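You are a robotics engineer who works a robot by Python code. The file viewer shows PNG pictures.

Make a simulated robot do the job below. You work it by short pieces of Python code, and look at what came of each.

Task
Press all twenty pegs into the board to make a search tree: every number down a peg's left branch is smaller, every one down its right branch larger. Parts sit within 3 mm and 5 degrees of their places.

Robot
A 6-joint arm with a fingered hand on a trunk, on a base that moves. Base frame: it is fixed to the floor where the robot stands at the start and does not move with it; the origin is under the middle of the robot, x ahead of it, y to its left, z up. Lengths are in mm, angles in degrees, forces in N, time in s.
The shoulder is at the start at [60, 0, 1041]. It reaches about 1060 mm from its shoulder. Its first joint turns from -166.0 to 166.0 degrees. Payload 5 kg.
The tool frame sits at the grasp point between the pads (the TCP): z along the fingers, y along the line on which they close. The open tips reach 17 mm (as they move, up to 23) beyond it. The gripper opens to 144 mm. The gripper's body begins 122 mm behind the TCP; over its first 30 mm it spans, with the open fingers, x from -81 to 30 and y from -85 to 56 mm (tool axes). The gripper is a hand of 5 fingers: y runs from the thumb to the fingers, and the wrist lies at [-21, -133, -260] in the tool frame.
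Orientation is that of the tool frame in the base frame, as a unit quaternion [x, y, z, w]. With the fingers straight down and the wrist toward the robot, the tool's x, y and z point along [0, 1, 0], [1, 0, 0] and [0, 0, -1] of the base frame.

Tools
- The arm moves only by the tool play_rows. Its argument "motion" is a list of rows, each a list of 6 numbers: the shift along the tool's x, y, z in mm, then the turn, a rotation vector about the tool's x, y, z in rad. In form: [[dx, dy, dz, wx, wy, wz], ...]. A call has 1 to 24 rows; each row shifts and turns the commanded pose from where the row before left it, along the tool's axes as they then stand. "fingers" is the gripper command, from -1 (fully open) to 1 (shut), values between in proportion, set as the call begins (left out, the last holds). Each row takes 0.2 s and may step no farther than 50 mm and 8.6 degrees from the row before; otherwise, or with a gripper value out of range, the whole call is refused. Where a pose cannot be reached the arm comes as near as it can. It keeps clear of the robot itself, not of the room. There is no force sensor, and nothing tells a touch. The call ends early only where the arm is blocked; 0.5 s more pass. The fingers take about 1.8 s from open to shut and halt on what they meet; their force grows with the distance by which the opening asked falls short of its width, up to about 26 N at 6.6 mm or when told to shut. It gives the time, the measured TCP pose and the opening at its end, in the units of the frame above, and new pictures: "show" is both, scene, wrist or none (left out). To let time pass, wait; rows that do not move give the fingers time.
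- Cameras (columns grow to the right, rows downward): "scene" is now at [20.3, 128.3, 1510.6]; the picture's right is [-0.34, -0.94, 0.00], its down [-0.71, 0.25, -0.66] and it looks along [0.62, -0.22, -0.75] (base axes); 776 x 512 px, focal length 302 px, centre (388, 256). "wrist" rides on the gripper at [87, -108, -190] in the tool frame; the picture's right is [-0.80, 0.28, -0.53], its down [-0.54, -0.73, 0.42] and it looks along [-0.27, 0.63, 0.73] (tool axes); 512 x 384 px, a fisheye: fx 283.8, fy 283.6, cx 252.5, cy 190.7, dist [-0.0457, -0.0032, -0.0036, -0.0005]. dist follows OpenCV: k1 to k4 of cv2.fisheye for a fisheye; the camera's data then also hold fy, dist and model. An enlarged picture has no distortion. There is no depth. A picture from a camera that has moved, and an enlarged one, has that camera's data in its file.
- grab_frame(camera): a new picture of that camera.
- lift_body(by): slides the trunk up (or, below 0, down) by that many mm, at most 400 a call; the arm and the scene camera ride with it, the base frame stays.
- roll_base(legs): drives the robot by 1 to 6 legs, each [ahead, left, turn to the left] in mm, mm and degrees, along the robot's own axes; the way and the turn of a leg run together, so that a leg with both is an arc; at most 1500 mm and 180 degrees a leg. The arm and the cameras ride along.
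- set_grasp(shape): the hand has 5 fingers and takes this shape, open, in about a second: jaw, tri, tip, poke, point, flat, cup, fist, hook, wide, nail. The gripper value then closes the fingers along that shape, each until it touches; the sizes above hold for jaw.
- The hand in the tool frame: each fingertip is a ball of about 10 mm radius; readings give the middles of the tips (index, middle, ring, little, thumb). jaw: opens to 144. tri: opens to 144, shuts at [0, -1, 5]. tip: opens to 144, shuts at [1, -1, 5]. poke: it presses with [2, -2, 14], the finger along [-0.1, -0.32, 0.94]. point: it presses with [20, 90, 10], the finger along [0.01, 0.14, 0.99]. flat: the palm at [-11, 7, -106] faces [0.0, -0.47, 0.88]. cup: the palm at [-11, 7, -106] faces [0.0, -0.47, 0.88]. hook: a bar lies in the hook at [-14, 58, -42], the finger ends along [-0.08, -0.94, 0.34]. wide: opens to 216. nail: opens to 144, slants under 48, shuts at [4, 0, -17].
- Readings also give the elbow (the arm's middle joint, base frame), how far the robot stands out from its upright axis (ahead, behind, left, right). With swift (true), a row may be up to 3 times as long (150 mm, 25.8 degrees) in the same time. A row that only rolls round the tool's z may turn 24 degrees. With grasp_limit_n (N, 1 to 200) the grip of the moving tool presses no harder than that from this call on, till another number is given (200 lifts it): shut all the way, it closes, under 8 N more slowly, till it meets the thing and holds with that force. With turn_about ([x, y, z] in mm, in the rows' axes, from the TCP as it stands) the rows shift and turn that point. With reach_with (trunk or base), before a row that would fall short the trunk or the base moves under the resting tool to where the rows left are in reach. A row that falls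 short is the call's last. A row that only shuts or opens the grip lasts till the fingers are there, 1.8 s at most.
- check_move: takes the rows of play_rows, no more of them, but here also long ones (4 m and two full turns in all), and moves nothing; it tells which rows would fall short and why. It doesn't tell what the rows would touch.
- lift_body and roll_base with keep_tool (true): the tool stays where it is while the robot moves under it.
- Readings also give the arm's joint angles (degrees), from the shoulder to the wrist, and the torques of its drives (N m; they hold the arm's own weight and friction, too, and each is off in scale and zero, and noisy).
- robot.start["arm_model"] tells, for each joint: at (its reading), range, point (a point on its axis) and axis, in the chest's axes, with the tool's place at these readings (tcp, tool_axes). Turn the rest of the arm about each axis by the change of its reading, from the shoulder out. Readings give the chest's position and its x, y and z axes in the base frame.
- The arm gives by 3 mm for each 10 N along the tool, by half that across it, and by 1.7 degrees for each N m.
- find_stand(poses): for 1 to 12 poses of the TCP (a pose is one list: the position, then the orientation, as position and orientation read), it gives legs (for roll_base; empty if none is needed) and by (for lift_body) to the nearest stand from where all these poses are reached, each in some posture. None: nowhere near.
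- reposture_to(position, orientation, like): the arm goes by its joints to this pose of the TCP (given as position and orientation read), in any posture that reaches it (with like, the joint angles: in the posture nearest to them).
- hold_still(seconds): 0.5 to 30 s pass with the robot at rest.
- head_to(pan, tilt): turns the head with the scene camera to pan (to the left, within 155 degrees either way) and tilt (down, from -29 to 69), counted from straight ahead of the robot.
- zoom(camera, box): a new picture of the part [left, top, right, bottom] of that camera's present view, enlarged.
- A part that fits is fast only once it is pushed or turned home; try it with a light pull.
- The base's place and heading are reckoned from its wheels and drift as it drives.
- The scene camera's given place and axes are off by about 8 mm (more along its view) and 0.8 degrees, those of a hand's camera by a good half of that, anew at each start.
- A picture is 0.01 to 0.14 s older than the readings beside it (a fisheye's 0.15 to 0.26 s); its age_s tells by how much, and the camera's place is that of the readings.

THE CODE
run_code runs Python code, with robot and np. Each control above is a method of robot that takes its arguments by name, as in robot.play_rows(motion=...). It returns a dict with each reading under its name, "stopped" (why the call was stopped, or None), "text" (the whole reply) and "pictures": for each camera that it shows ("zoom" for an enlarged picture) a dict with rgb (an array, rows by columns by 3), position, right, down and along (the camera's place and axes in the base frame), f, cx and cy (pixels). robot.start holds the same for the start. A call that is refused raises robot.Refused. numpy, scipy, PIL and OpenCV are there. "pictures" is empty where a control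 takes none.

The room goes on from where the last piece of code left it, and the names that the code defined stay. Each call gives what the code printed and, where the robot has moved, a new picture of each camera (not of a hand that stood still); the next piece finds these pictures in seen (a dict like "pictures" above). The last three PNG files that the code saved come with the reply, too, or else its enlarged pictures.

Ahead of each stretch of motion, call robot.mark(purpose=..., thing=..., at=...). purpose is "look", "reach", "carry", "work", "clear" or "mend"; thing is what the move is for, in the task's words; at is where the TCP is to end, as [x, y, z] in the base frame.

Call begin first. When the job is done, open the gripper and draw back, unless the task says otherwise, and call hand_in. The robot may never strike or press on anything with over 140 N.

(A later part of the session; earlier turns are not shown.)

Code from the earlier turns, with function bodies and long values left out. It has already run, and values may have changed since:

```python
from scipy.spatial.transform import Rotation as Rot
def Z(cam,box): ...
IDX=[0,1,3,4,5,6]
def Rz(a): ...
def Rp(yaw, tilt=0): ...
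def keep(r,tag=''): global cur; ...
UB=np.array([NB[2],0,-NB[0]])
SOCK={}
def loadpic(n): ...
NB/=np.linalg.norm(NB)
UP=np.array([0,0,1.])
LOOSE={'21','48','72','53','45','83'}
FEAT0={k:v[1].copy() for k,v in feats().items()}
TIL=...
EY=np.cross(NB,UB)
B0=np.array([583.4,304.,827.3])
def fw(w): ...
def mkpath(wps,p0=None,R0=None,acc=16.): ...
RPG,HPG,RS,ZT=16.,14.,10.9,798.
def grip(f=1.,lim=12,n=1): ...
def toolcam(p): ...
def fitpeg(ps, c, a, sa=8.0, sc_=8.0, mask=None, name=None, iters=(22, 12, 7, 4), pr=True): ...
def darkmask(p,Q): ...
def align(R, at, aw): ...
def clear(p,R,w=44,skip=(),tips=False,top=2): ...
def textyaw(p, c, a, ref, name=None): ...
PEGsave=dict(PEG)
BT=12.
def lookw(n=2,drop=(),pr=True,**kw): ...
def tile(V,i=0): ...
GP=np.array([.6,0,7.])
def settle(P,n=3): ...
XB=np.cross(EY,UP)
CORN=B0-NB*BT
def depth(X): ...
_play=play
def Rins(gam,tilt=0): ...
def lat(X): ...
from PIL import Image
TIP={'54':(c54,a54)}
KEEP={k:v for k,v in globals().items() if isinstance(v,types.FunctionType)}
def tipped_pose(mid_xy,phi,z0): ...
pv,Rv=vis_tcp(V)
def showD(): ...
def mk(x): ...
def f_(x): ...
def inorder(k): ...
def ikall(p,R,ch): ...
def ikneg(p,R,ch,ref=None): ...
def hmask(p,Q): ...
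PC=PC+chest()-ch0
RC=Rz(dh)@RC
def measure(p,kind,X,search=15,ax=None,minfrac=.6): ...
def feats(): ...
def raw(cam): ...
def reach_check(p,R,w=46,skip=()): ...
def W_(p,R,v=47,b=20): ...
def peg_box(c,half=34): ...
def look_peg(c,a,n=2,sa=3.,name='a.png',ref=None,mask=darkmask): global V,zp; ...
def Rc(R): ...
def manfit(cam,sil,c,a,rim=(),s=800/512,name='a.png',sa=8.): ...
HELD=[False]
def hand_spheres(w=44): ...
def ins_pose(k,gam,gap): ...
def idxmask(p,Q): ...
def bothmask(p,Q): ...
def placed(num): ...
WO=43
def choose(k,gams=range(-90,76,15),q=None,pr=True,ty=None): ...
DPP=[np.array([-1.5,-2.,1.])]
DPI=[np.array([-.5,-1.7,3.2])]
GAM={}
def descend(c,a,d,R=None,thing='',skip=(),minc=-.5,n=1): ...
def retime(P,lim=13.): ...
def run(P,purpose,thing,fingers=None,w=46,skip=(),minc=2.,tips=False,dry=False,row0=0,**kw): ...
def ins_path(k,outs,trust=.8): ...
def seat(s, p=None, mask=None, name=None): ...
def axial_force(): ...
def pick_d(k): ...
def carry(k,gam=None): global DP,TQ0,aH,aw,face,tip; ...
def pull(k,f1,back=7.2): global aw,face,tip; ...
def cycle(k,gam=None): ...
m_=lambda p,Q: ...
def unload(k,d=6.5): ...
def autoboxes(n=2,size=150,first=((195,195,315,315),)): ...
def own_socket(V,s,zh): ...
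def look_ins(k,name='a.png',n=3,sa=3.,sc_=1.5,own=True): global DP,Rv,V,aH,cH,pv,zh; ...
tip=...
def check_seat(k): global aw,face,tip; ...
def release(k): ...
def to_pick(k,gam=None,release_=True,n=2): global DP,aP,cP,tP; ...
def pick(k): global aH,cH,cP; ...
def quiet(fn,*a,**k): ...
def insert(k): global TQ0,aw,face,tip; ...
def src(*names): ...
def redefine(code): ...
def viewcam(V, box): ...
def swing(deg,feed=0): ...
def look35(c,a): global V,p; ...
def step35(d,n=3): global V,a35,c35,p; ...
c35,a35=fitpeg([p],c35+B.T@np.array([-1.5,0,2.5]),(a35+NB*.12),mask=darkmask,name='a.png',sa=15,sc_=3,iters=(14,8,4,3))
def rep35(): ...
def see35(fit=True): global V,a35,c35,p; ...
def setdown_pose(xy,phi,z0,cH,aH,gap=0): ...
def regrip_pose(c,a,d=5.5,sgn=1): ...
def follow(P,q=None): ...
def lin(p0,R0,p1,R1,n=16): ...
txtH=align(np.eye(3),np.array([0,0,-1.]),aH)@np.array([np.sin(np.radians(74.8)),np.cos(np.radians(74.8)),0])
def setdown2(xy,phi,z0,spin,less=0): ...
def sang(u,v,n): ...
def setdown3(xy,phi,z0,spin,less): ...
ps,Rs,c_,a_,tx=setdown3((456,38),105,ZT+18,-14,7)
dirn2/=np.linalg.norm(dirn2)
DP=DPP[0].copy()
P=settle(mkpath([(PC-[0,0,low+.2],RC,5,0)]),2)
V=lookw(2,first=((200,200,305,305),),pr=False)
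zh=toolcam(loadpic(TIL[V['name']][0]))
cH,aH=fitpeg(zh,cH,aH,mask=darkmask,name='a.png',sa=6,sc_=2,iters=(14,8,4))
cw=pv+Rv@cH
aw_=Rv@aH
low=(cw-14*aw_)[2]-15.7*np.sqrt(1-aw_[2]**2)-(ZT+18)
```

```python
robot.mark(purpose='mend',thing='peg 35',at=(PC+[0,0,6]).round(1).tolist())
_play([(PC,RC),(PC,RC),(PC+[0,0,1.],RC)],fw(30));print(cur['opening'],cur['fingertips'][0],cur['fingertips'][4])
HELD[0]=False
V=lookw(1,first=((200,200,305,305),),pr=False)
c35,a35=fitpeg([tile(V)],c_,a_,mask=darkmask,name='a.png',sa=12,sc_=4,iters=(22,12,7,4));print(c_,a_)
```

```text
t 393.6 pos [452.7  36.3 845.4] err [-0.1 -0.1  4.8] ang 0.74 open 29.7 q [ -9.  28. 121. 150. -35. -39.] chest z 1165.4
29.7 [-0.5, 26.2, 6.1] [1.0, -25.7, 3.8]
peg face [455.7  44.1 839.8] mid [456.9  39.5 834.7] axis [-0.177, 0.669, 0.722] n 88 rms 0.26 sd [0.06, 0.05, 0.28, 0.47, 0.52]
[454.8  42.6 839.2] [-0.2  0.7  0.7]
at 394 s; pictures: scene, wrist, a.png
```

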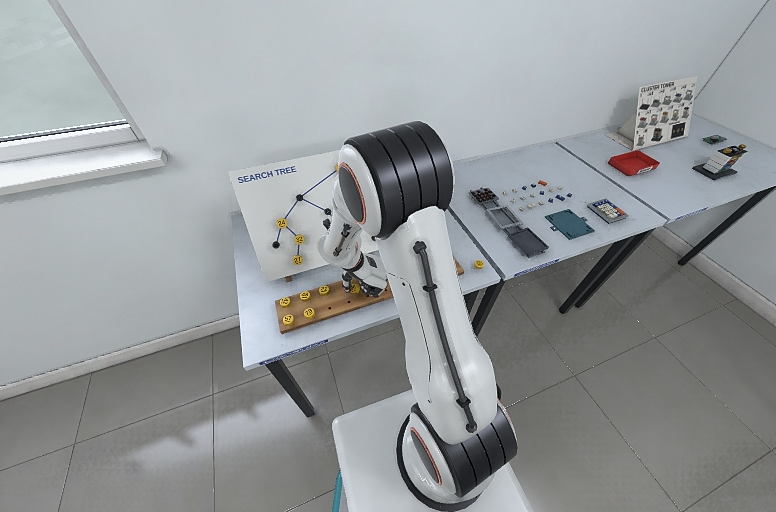

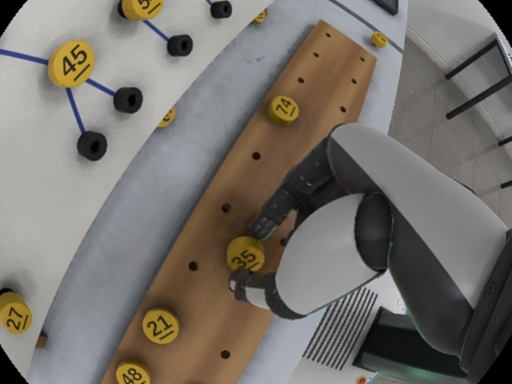

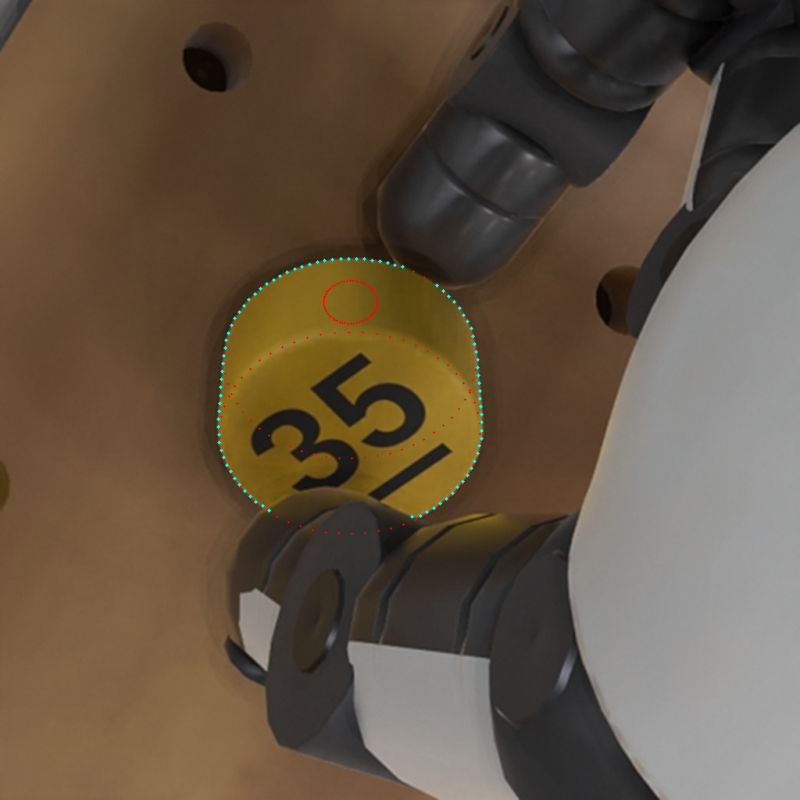

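```python
TIP['35']=(c35,a35);print(GP)
pr_,Rr=regrip_pose(c35,a35,d=6)
DP=DPP[0].copy()
P=settle(retime(mkpath([(PC+[0,0,24]-RC[:,2]*10,RC,16,14),W_(pr_+a35*34+[0,0,8],Rr,40,10),W_(pr_+a35*22,Rr,14,0)])))
run(P,'mend','peg 35',fingers=fw(WO),w=WO,minc=3,row0=1)
c35,a35,tP=look_peg(c35,a35,n=2,sa=5.);print(cur['opening'])
```

```text
[0.6 0.  7. ]
23 rows; ik err 0.0 max dq [2. 2. 1. 5. 2. 2.] min|J6| 36 end [-29.  33. 130.  84. -55. -63.] 
   clear [(10.3, 't35', 'tip', 19), (28.5, 'rack', 'idx', 19), (39.5, '21', 'iDIP', 19), (51.8, 'table', 'idx', 0)]
t 398.6 pos [450.8  60.9 857.1] err [-0.7 -0.1  2.8] ang 0.70 open 43.0 q [-29.  33. 130.  84. -54. -64.] chest z 1165.4
pnp 11 rms 0.57 [0.01, -0.92, -0.64, 0.04, 0.08, -0.14] sd [0.35, 0.17, 0.32, 0.03, 0.09, 0.03]
vis [449.8  61.  857.1] DP [-1.7 -0.   2.8] dR [0.04, 0.39, 0.02] ['hf4', 'hf5', 'hf3', 'hb4', 'p21', 'hf6', 'hf7', 'hb8', 'hf8', 'hb9', 'hf9', 'hb10']
peg face [455.2  44.2 839.1] mid [456.4  39.5 834.1] axis [-0.169, 0.674, 0.719] n 71 rms 0.44 sd [0.24, 0.28, 0.15, 0.85, 0.71]
text vs tool y [  8.5 -28.2  15.4]
43.0
at 399 s; pictures: scene, wrist, a.png
```

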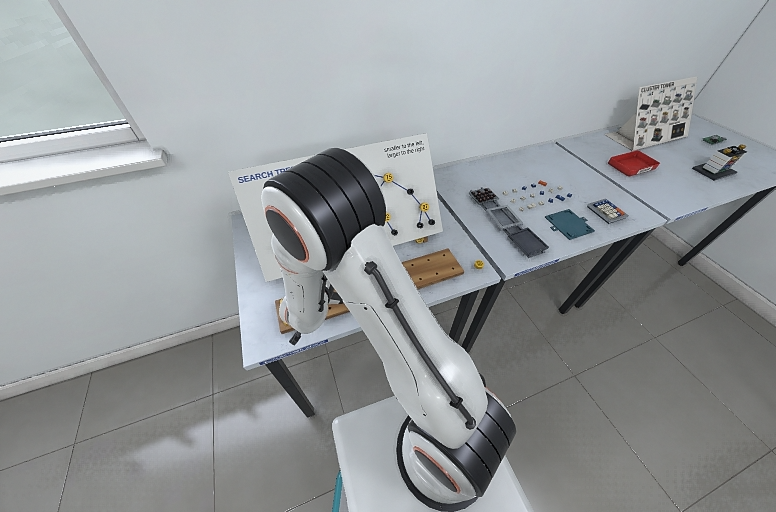

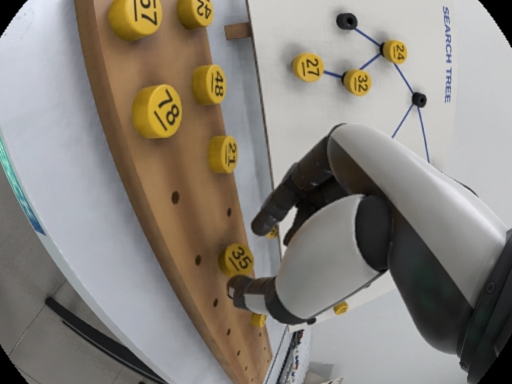

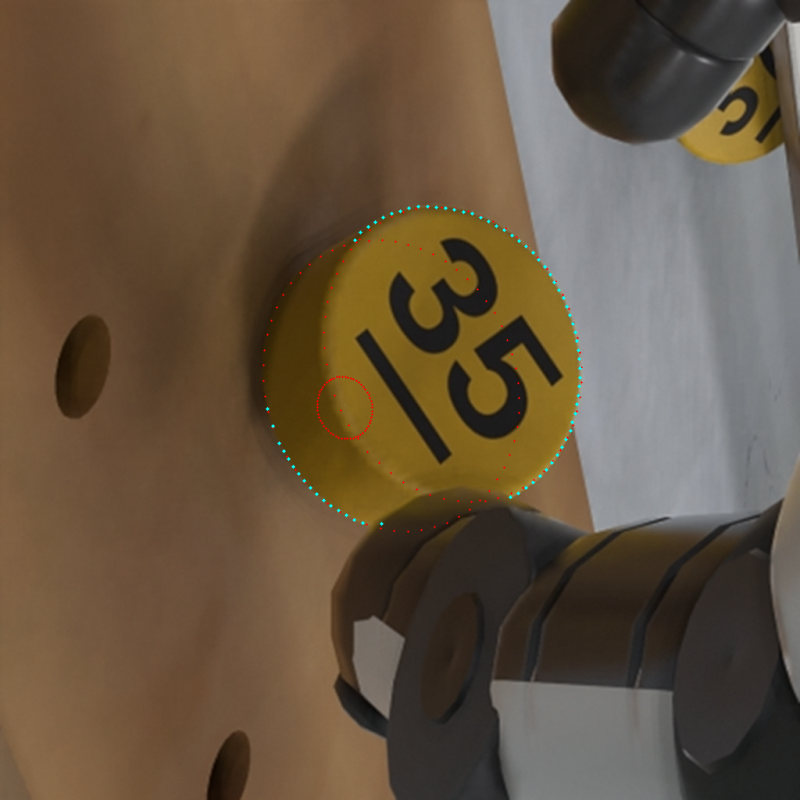

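```python
Rg=align(Rv,np.array([0,0,-1.]),a35)
descend(c35,a35,6.5,Rg,'peg 35',['35'],n=2)
r=grip(1.,12,2)
z=Z('wrist',[200,200,305,305]);cH,aH=fitpeg(toolcam(z),GP-[0,0,6.5],np.array([0,0,-1.]),mask=bothmask,name='b.png',sa=4,sc_=2,iters=(14,8,4))
print(textyaw(toolcam(z),cH,aH,np.array([0,1.,0]))[0])
```

```text
6 rows; ik err 0.0 max dq [1. 1. 0. 1. 1. 2.] min|J6| 54 end [-27.  36. 129.  80. -56. -60.] 
   clear [(11.6, 'rack', 'idx', 3), (29.6, 'table', 'idx', 3), (36.0, '21', 'iPIP', 3)]
t 399.9 pos [454.3  43.5 838.3] err [-2.7 -0.7  1.2] ang 0.66 open 43.0 q [-26.  36. 130.  80. -55. -61.] chest z 1165.4
t 401.6 open 27.7 tips [-0.4, 23.6, 5.6] [0.1, -23.7, 4.0] err [-2.6 -0.6  1.3] None
peg face [ 0.1  0.9 -2. ] mid [0.2 0.9 5. ] axis [-0.016, 0.0, -1.0] n 38 rms 0.19 sd [0.26, 0.27, 0.54, 1.08, 0.84]
(np.float64(8.657333962701948), np.float64(-27.94909522213047), np.float64(15.447474018412196))
at 402 s; pictures: scene, wrist, b.png
```

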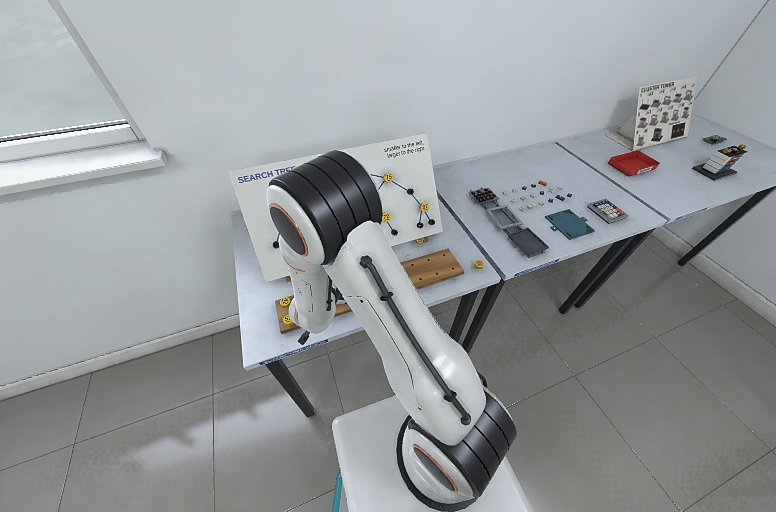

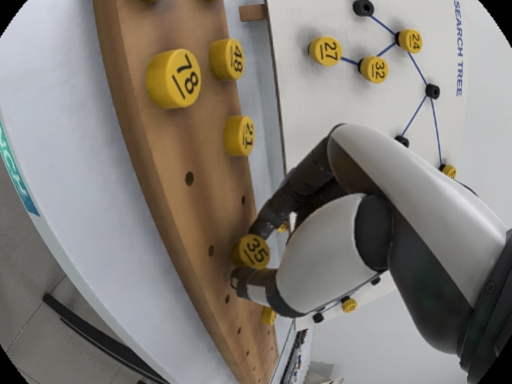

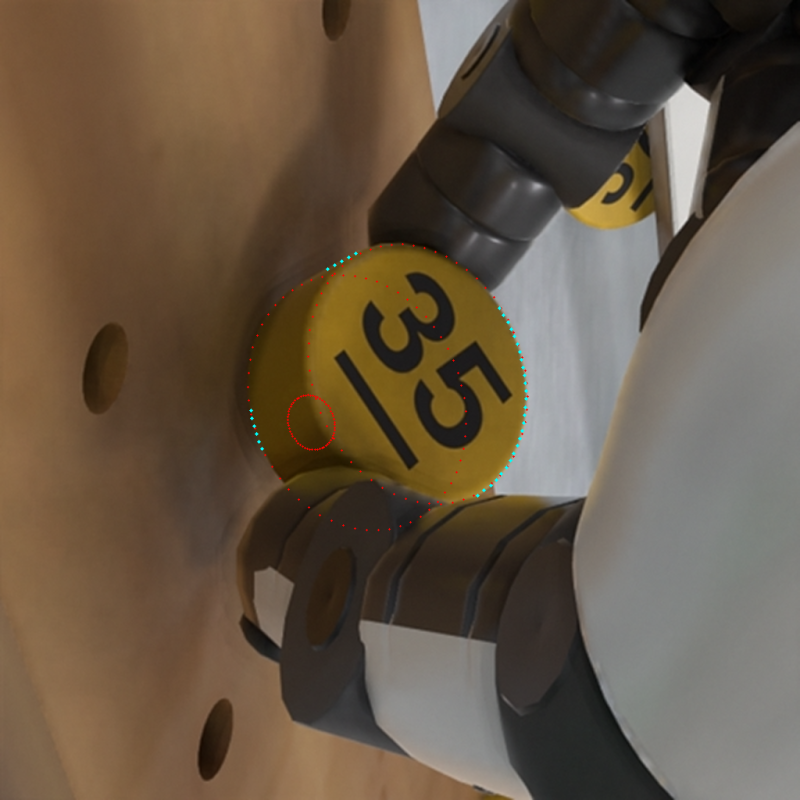

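```python
TIP.pop('35',None);GAM['35']=28;DPI[0]=np.array([0.,0.,2.5])
carry('35',28)
```

```text
14 rows; ik err 0.0 max dq [ 3.  4.  3. 12.  5. 11.] min|J6| 49 end [ -5.  32. 116.   3. -68.   4.] 
   clear [(8.0, 'sL', 'peg', 10), (22.0, 'board', 'peg', 10), (55.8, 'sLR', 'tip', 10), (60.2, 'rack', 'peg', 0)]
t 405.2 pos [ 685.4  132.1 1053.4] err [ 0.4 -0.4  0.3] ang 0.57 open 27.7 q [ -5.  32. 116.   2. -67.   5.] chest z 1165.4
peg face [-0.   1.1 -1.6] mid [0.1 1.2 5.3] axis [-0.015, -0.006, -1.0] n 64 rms 0.29 sd [0.14, 0.19, 0.33, 0.51, 0.75]
own socket n 50 shift mm [ 0.  -0.2] eig [19.4 30.6]
6 marks; stem tip (left,up,out) [-1.27, -1.12, 6.74] face [-1.8, -0.86, 32.78] lean [-1.2, 0.6] DP [ 0.1 -1.8  1. ] torq [ -0.2 -28.9 -12.6   0.7  -2.8  -0. ]
at 405 s; pictures: scene, wrist, a.png
```

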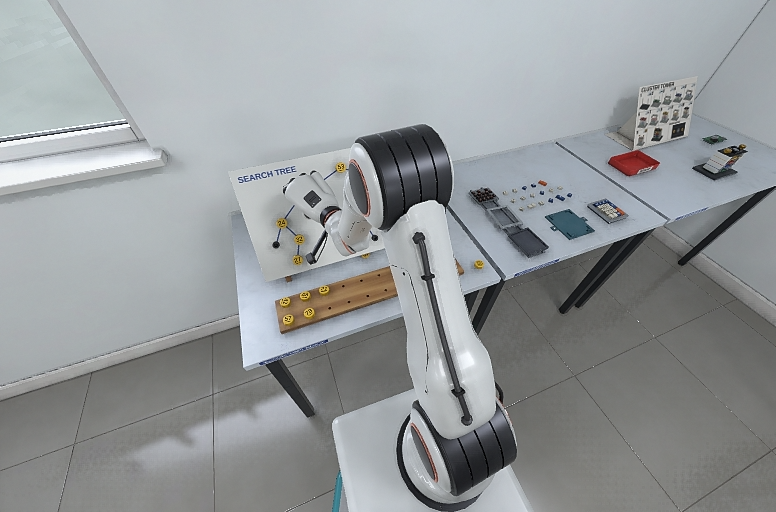

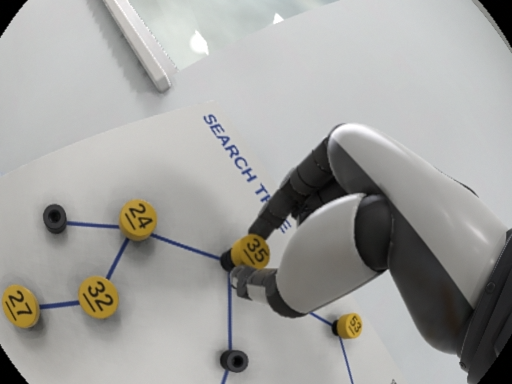

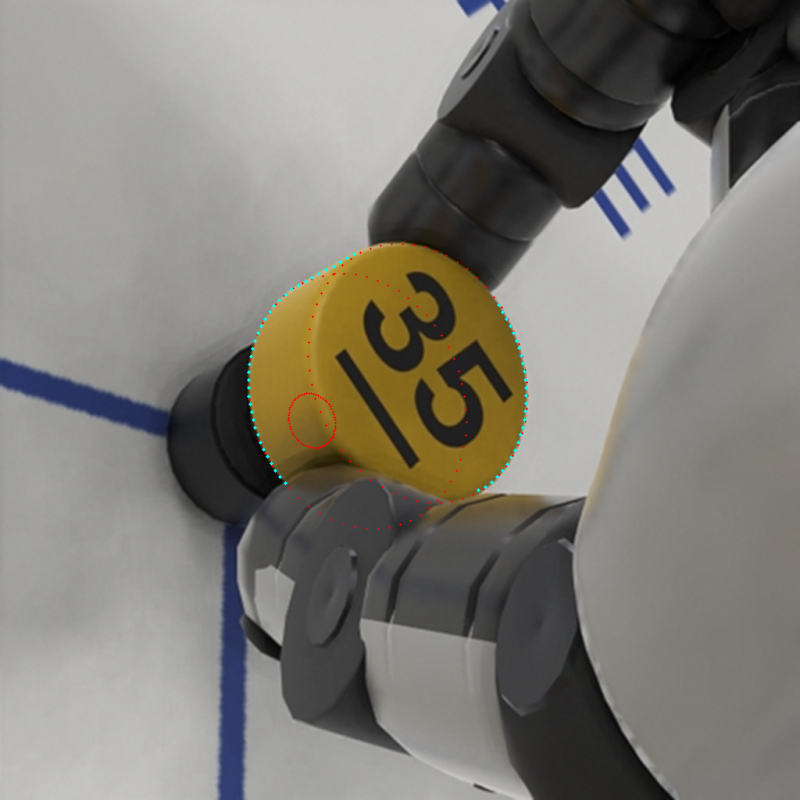

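```python
HELD[0]=False
sh=.12*(EY*tip[0]+UB*tip[1])
run(settle([(p+sh,R) for p,R in ins_path('L',[4.5,2.2,0,-2,-4])],2),'work','peg 35',w=32,skip=['L'],minc=-1)
tip,face,aw=look_ins('L',own=False);print(axial_force())
```

```text
7 rows; ik err 0.0 max dq [1. 1. 0. 3. 1. 2.] min|J6| 67 end [ -6.  34. 115.   5. -68.   2.] 
   clear [(15.5, 'board', 'tip', 4), (52.0, 'sLR', 'tip', 4), (68.6, 'sLL', 'tip', 4)]
t 406.7 pos [ 693.   133.9 1049.6] err [-1.2 -0.6  2. ] ang 0.34 open 27.7 q [ -6.  33. 115.   4. -67.   2.] chest z 1165.4
peg face [ 0.   1.  -1.9] mid [-0.   1.1  5.1] axis [0.007, -0.004, -1.0] n 63 rms 0.21 sd [0.13, 0.18, 0.31, 0.49, 0.78]
4 marks; stem tip (left,up,out) [0.16, -0.01, -2.86] face [0.76, -0.02, 23.18] lean [1.3, -0.0] DP [-0.6 -0.9  1.7] torq [ -0.5 -29.1 -12.4   0.6  -2.7   0. ]
0.7797450226914369
at 407 s; pictures: scene, wrist, a.png
```

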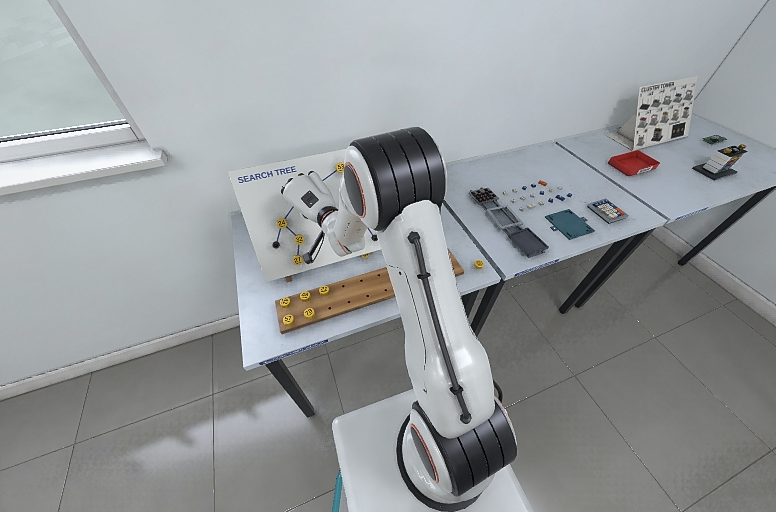

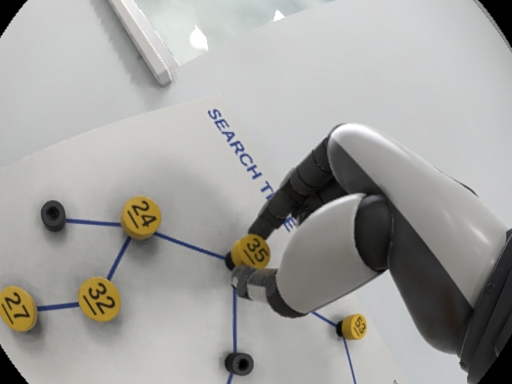

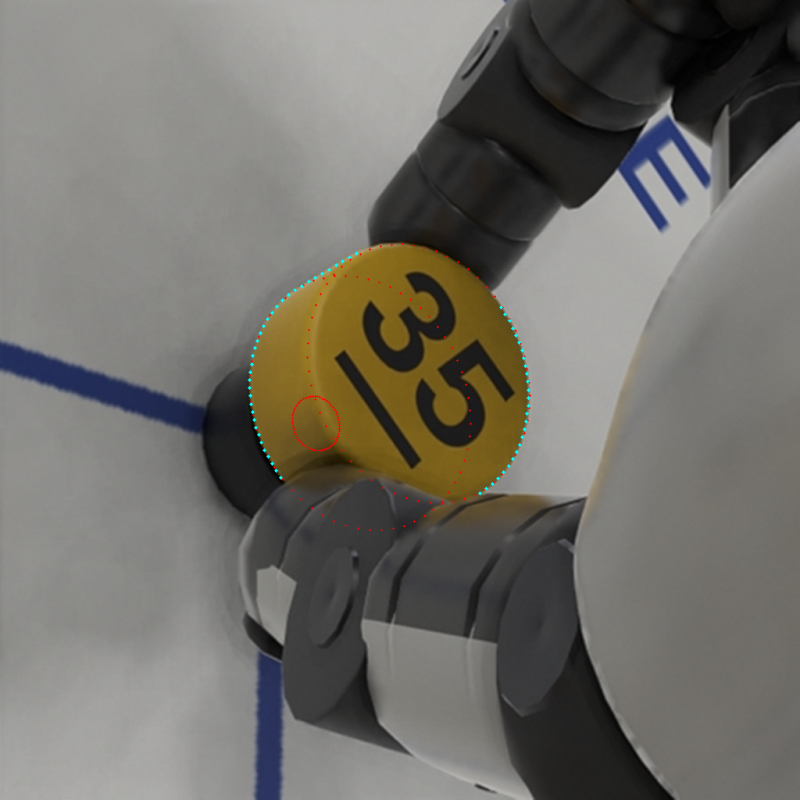

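```python
run(settle([(PC-NB*d_-EY*min(d_/10,.5),RC) for d_ in(2,5,8.5,11.5,14,15)]),'work','peg 35',w=32,skip=['L'],minc=-1)
check_seat('35')
```

```text
9 rows; ik err 0.0 max dq [0. 1. 1. 1. 1. 0.] min|J6| 67 end [ -6.  36. 112.   5. -67.   2.] 
   clear [(1.4, 'board', 'tip', 5), (45.5, 'sLR', 'tIP', 5), (68.0, 'sLL', 'tip', 0)]
t 408.6 pos [ 703.6  134.3 1043.6] err [-2.9 -0.1  4.6] ang 0.52 open 29.1 q [ -6.  35. 112.   4. -67.   3.] chest z 1164.8
peg face [ 0.3  0.6 -3.3] mid [0.4 0.7 3.7] axis [-0.013, -0.01, -1.0] n 65 rms 0.27 sd [0.14, 0.18, 0.33, 0.5, 0.78]
4 marks; stem tip (left,up,out) [0.14, 0.1, -11.99] face [0.13, 0.06, 14.06] lean [-0.0, -0.1] DP [-3.9 -1.2  4.7] torq [  0.9 -26.5 -13.    1.2  -1.4  -0.2]
seat L face out 14.14 [0.13, 0.0] n 64 rms 0.32
press force 12.8
text 0.0
at 409 s; pictures: scene, wrist, a.png
```

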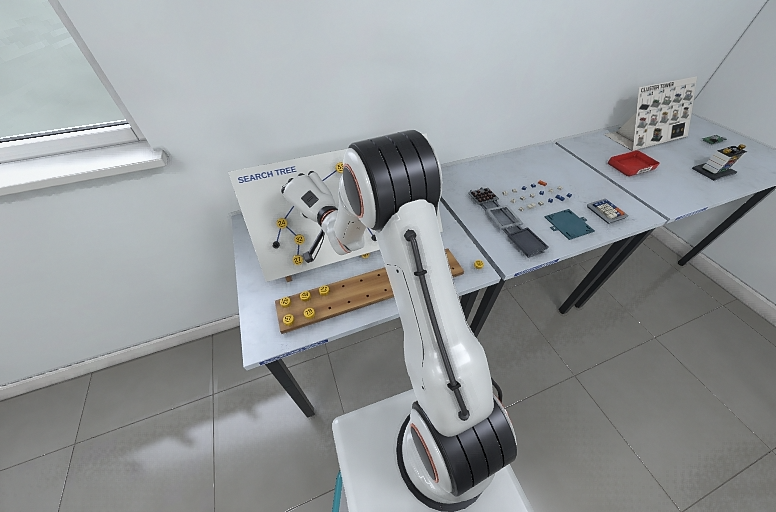

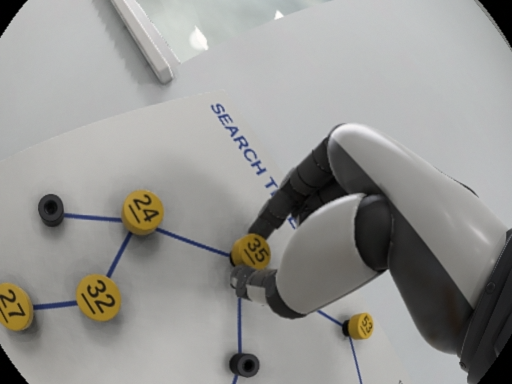

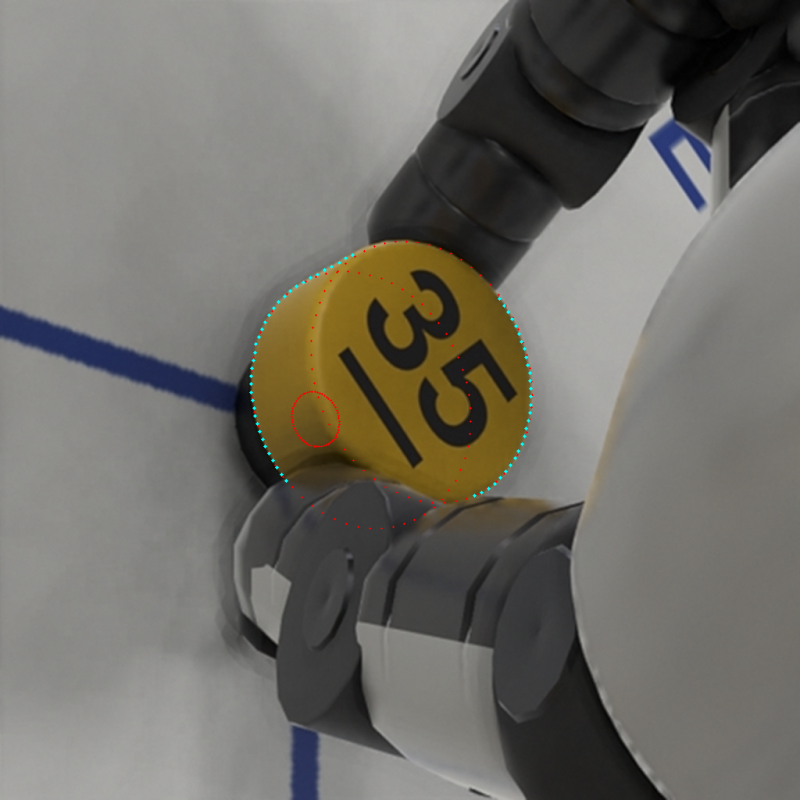

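```python
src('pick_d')
redefine('''
def pick_d(k):return 6. if PEG[k][2]<829 else 3.5
def insert(k):
    global tip,face,aw,TQ0
    s=GOAL[k];HELD[0]=False
    for it in range(3):
        e=np.hypot(*tip[:2]);o=tip[2]
        if e>8 or o<(1. if e>2.8 else -1) or np.abs(np.degrees(aw[:2])).max()>8 or len(V['meas'])<3:raise RuntimeError('odd hover')
        if e<2.8:break
        sh=.18*(EY*tip[0]+UB*tip[1])
        run(settle([(p+sh,R) for p,R in ins_path(s,[min(o,5.5),4])]),'work','peg '+k,w=32,skip=[s]);tip,face,aw=look_ins(s);TQ0=np.array(cur['joint torques'])
    first=[min(o,4.5),min(o,2.2),0] if e>1.5 else [min(o,3.5),0.3];sh=.12*(EY*tip[0]+UB*tip[1])
    run(settle([(p+sh,R) for p,R in ins_path(s,first+[-2.3,-4.5])],1),'work','peg '+k,w=32,skip=[s],minc=-1)
    tip,face,aw=look_ins(s,own=False);F=axial_force();print('entry force %.1f'%F)
    if tip[2]>-1.6 or F>5 or np.abs(np.degrees(aw[:2])).max()>5:raise RuntimeError('not entered')
    press(k)
def press(k):
    s=GOAL[k];D=tip[2]+17.8;side=-.5*(EY*face[0]+UB*face[1])
    run(settle([(PC-NB*D*f+side*min(1,f*2.5),RC) for f in(.17,.4,.63,.85,1)]),'work','peg '+k,w=32,skip=[s],minc=-1)
    check_seat(k)
''')
for n_ in('pick_d','insert'):
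    if n_ in KEEP:KEEP[n_]=globals()[n_]
quiet(cycle,'21')
```

```text
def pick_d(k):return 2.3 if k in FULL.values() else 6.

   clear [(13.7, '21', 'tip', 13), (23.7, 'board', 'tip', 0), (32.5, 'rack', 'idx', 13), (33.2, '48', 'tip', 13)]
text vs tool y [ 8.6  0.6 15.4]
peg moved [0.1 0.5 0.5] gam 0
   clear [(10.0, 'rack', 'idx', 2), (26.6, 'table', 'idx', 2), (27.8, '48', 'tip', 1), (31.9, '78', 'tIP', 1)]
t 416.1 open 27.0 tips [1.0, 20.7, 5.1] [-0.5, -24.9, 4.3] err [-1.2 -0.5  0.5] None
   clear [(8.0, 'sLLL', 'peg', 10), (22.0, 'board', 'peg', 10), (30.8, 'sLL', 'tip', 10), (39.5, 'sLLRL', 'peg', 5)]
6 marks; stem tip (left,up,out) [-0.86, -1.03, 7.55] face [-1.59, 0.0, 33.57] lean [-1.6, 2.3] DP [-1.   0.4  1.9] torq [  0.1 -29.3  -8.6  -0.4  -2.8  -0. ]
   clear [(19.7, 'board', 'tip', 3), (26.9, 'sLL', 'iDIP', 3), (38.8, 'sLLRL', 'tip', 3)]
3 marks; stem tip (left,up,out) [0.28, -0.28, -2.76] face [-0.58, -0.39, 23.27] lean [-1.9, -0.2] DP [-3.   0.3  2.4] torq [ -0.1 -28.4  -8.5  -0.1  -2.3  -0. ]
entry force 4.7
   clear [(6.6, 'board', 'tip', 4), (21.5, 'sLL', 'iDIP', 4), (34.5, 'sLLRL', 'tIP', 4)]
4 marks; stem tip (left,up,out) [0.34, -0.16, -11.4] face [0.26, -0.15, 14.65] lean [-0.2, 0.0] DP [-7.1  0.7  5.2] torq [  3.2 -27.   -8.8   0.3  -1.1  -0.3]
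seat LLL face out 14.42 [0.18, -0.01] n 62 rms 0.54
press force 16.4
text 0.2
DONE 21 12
at 423 s; pictures: scene, wrist, b.png, a.png
```

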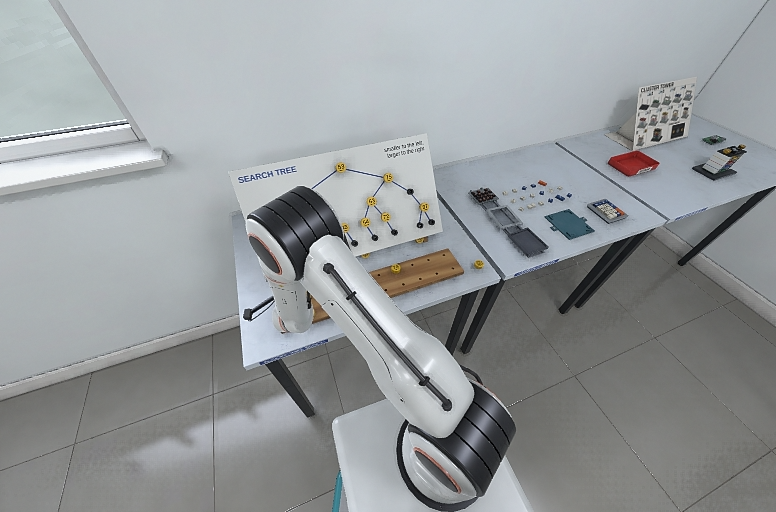

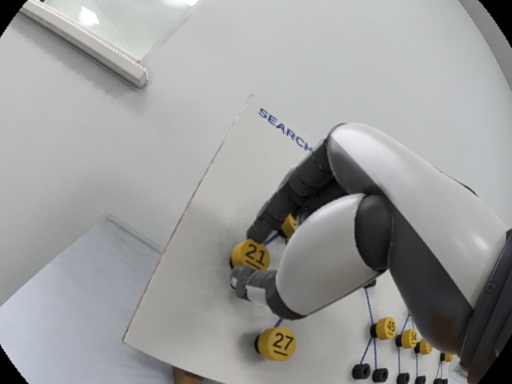

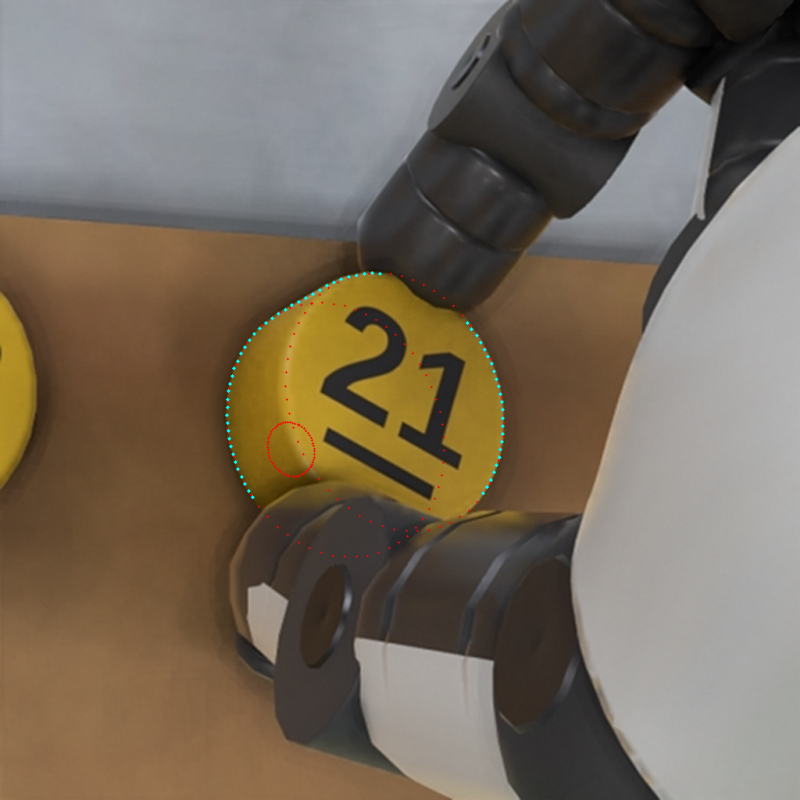

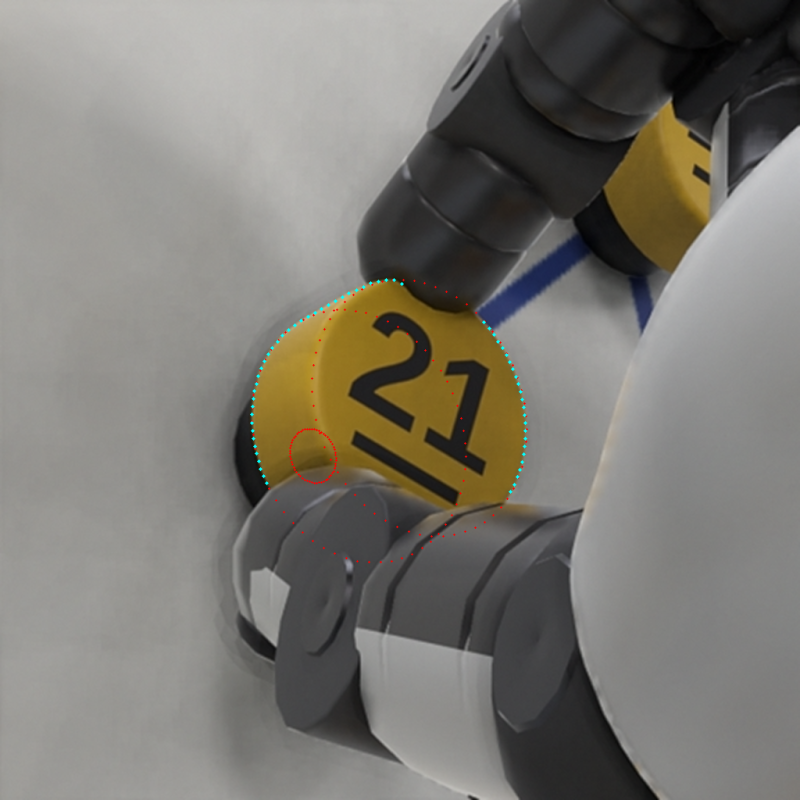

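```python
quiet(cycle,'78')
```

```text
clear [(13.7, '78', 'tip', 11), (26.1, '48', 'tip', 11), (27.5, 'sLL', 'tip', 0), (27.7, 'board', 'tip', 0)]
text vs tool y [ 8.7 59.7 15.5]
peg moved [ 0. -0. -0.] gam -60
   clear [(8.4, 'rack', 'idx', 3), (15.6, '48', 'iDIP', 3), (23.0, '57', 'tip', 2)]
t 429.6 open 26.4 tips [-0.4, 22.2, 4.8] [0.0, -23.8, 4.5] err [-0.1 -0.4  3.2] None
   clear [(8.0, 'sRR', 'peg', 13), (22.0, 'board', 'peg', 13), (43.0, 'rack', 'peg', 0), (43.0, 'sRRR', 'peg', 13)]
5 marks; stem tip (left,up,out) [-1.17, 0.18, 5.77] face [-1.4, 0.49, 31.82] lean [-0.5, 0.7] DP [ 1.2 -1.1  1.1] torq [ -0.2 -29.3 -11.7  -0.3  -3.1  -0.2]
   clear [(20.8, 'board', 'tip', 3), (50.1, 'sRRR', 'tip', 3), (66.2, 'sR', 'tip', 3)]
4 marks; stem tip (left,up,out) [0.02, 0.06, -3.28] face [-0.34, 0.39, 22.77] lean [-0.8, 0.7] DP [ 0.5 -1.3  2.1] torq [ -0.4 -31.1 -12.6  -0.2  -3.1  -0.2]
entry force -0.9
   clear [(7.4, 'board', 'tip', 4), (43.1, 'sRRR', 'ring', 4), (65.8, 'sR', 'tip', 1)]
4 marks; stem tip (left,up,out) [0.12, 0.07, -12.01] face [0.02, 0.06, 14.04] lean [-0.2, -0.0] DP [-3.4 -1.8  4.7] torq [ -3.  -28.7 -13.6  -1.2  -2.7  -0.3]
seat RR face out 13.98 [0.01, 0.06] n 64 rms 0.23
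press force 9.2
text 1.4
DONE 78 13
at 437 s; pictures: scene, wrist, b.png, a.png
```

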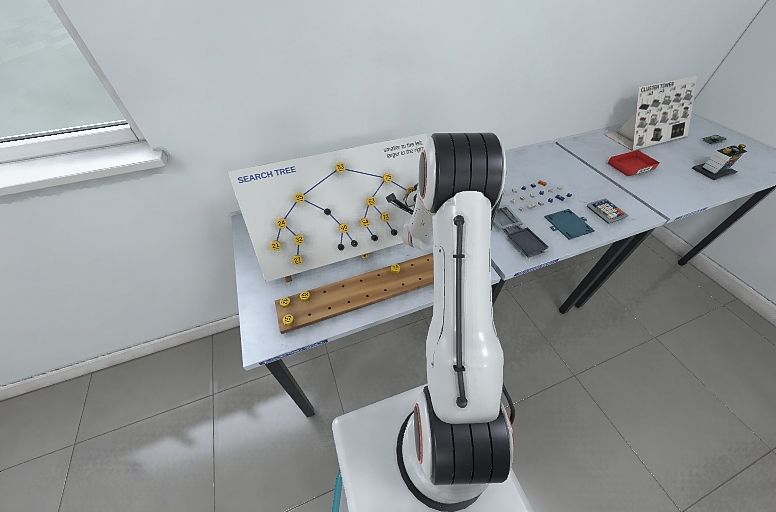

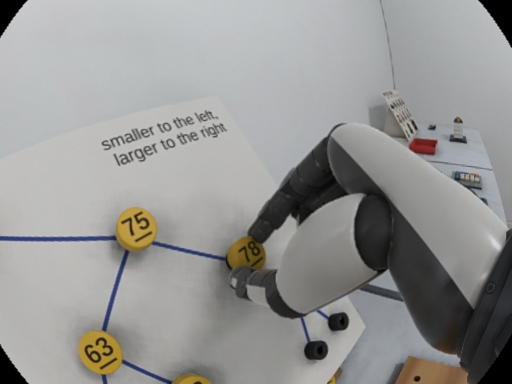

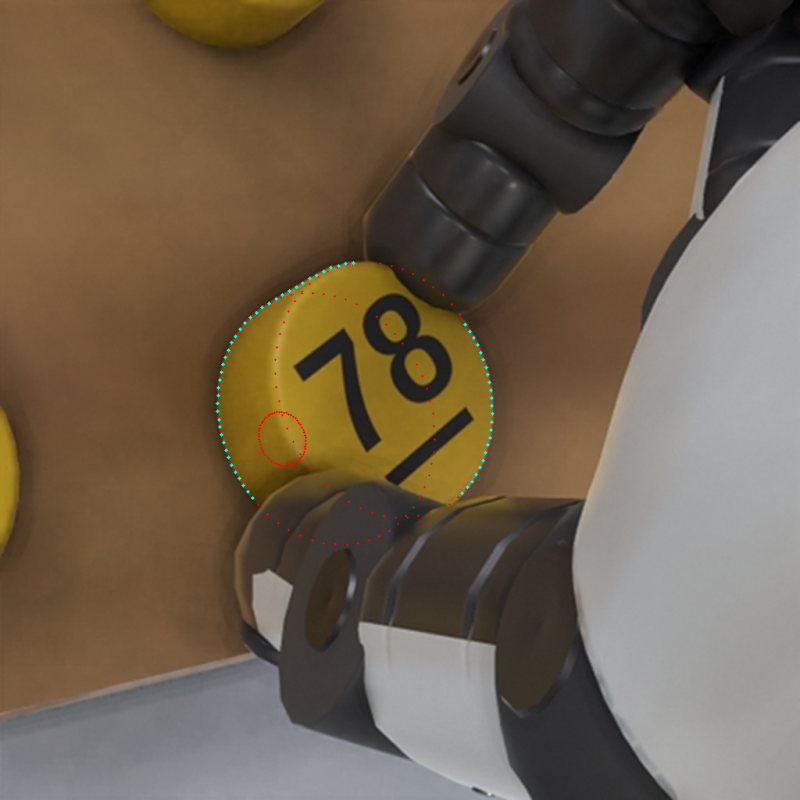

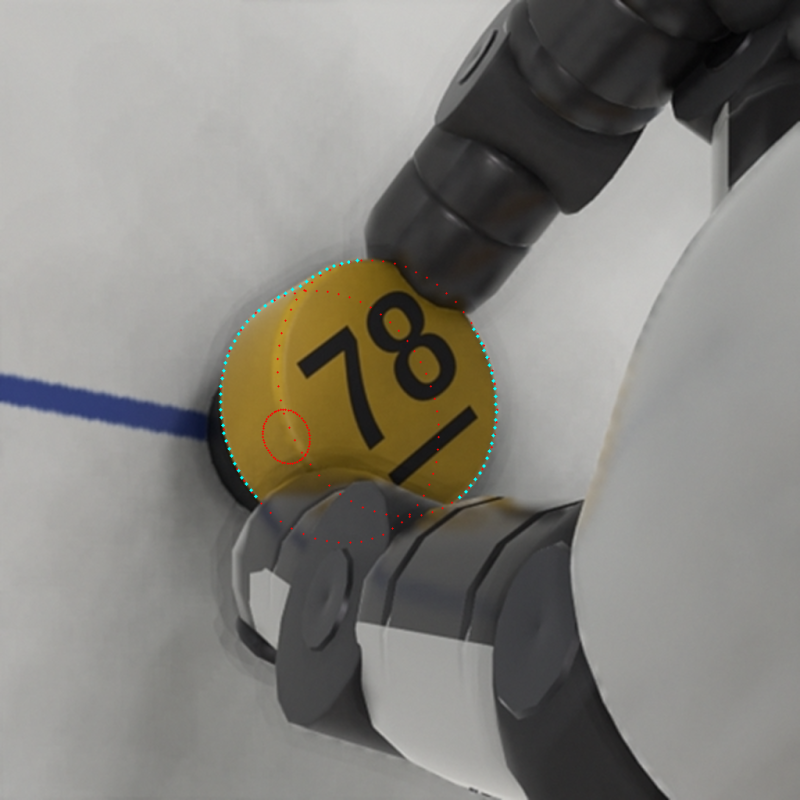

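```python
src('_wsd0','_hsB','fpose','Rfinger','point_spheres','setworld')
print(BT,B0,CORN,NB,UB,EY,XB);print(LOOSE,{k:np.round(v,1).tolist() for k,v in PEGsave.items() if k in'ABCD' or k in('37','92')} if isinstance(PEGsave,dict) else PEGsave)
print({k:(round(depth(v)),round(lat(v)),round(v[2]-ZT)) for k,v in SOCK.items()})
print({k:(round(depth(v)),round(lat(v)),round(v[2]-ZT)) for k,v in FEAT0.items() if k[0]=='p'})
z1=Z('scene',[200,110,520,322]);Image.fromarray(z1['rgb']).resize((1552,1024),Image.BICUBIC).save('a.png')
z2=Z('scene',[560,50,776,193]);Image.fromarray(z2['rgb']).resize((1164,768),Image.BICUBIC).save('b.png')
```

```text
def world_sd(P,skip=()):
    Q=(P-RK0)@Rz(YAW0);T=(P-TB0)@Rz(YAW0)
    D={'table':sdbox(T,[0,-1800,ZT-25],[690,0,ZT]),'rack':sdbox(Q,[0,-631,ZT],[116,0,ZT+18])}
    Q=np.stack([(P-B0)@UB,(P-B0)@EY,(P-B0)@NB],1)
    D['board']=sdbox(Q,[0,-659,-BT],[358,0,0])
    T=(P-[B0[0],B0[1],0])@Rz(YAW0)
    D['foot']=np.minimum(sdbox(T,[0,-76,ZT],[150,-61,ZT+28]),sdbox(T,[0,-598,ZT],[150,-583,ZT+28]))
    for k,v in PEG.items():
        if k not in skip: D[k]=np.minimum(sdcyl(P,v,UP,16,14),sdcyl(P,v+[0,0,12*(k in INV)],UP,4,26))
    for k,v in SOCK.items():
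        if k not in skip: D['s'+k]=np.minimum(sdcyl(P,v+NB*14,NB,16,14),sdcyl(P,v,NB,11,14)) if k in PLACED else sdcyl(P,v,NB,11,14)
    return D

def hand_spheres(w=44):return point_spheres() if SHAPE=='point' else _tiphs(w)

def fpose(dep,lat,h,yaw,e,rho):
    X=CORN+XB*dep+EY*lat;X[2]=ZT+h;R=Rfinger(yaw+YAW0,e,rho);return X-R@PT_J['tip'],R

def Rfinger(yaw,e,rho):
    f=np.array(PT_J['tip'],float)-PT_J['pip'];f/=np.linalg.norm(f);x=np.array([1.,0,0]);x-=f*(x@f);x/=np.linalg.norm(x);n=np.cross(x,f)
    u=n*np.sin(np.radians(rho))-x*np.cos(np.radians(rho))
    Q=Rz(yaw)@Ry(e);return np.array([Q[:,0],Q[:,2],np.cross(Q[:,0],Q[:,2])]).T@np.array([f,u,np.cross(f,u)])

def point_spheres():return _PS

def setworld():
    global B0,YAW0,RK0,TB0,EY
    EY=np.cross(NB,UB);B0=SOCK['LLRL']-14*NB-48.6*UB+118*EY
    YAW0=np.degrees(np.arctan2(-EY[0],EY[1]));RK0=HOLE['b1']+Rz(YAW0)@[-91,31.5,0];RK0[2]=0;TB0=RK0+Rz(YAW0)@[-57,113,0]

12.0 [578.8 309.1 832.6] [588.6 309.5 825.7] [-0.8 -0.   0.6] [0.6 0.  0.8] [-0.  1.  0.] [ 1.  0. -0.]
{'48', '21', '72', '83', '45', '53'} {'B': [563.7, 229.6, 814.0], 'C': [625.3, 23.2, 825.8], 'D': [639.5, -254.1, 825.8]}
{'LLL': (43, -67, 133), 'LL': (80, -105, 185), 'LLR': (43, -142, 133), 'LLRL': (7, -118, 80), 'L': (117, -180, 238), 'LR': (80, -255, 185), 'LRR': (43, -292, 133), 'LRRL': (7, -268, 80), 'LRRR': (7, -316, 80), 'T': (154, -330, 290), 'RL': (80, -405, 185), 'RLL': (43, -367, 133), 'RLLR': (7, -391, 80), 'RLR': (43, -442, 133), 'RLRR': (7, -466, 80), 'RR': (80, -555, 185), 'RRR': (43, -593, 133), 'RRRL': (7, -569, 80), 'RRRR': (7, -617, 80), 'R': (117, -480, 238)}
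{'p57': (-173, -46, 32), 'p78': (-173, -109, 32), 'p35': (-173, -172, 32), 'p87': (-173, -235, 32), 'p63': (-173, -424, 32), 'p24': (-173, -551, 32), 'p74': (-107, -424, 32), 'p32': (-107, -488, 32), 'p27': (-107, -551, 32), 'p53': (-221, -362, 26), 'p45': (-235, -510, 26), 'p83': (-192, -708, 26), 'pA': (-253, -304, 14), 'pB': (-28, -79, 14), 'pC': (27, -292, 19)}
at 437 s; pictures: a.png, b.png
```

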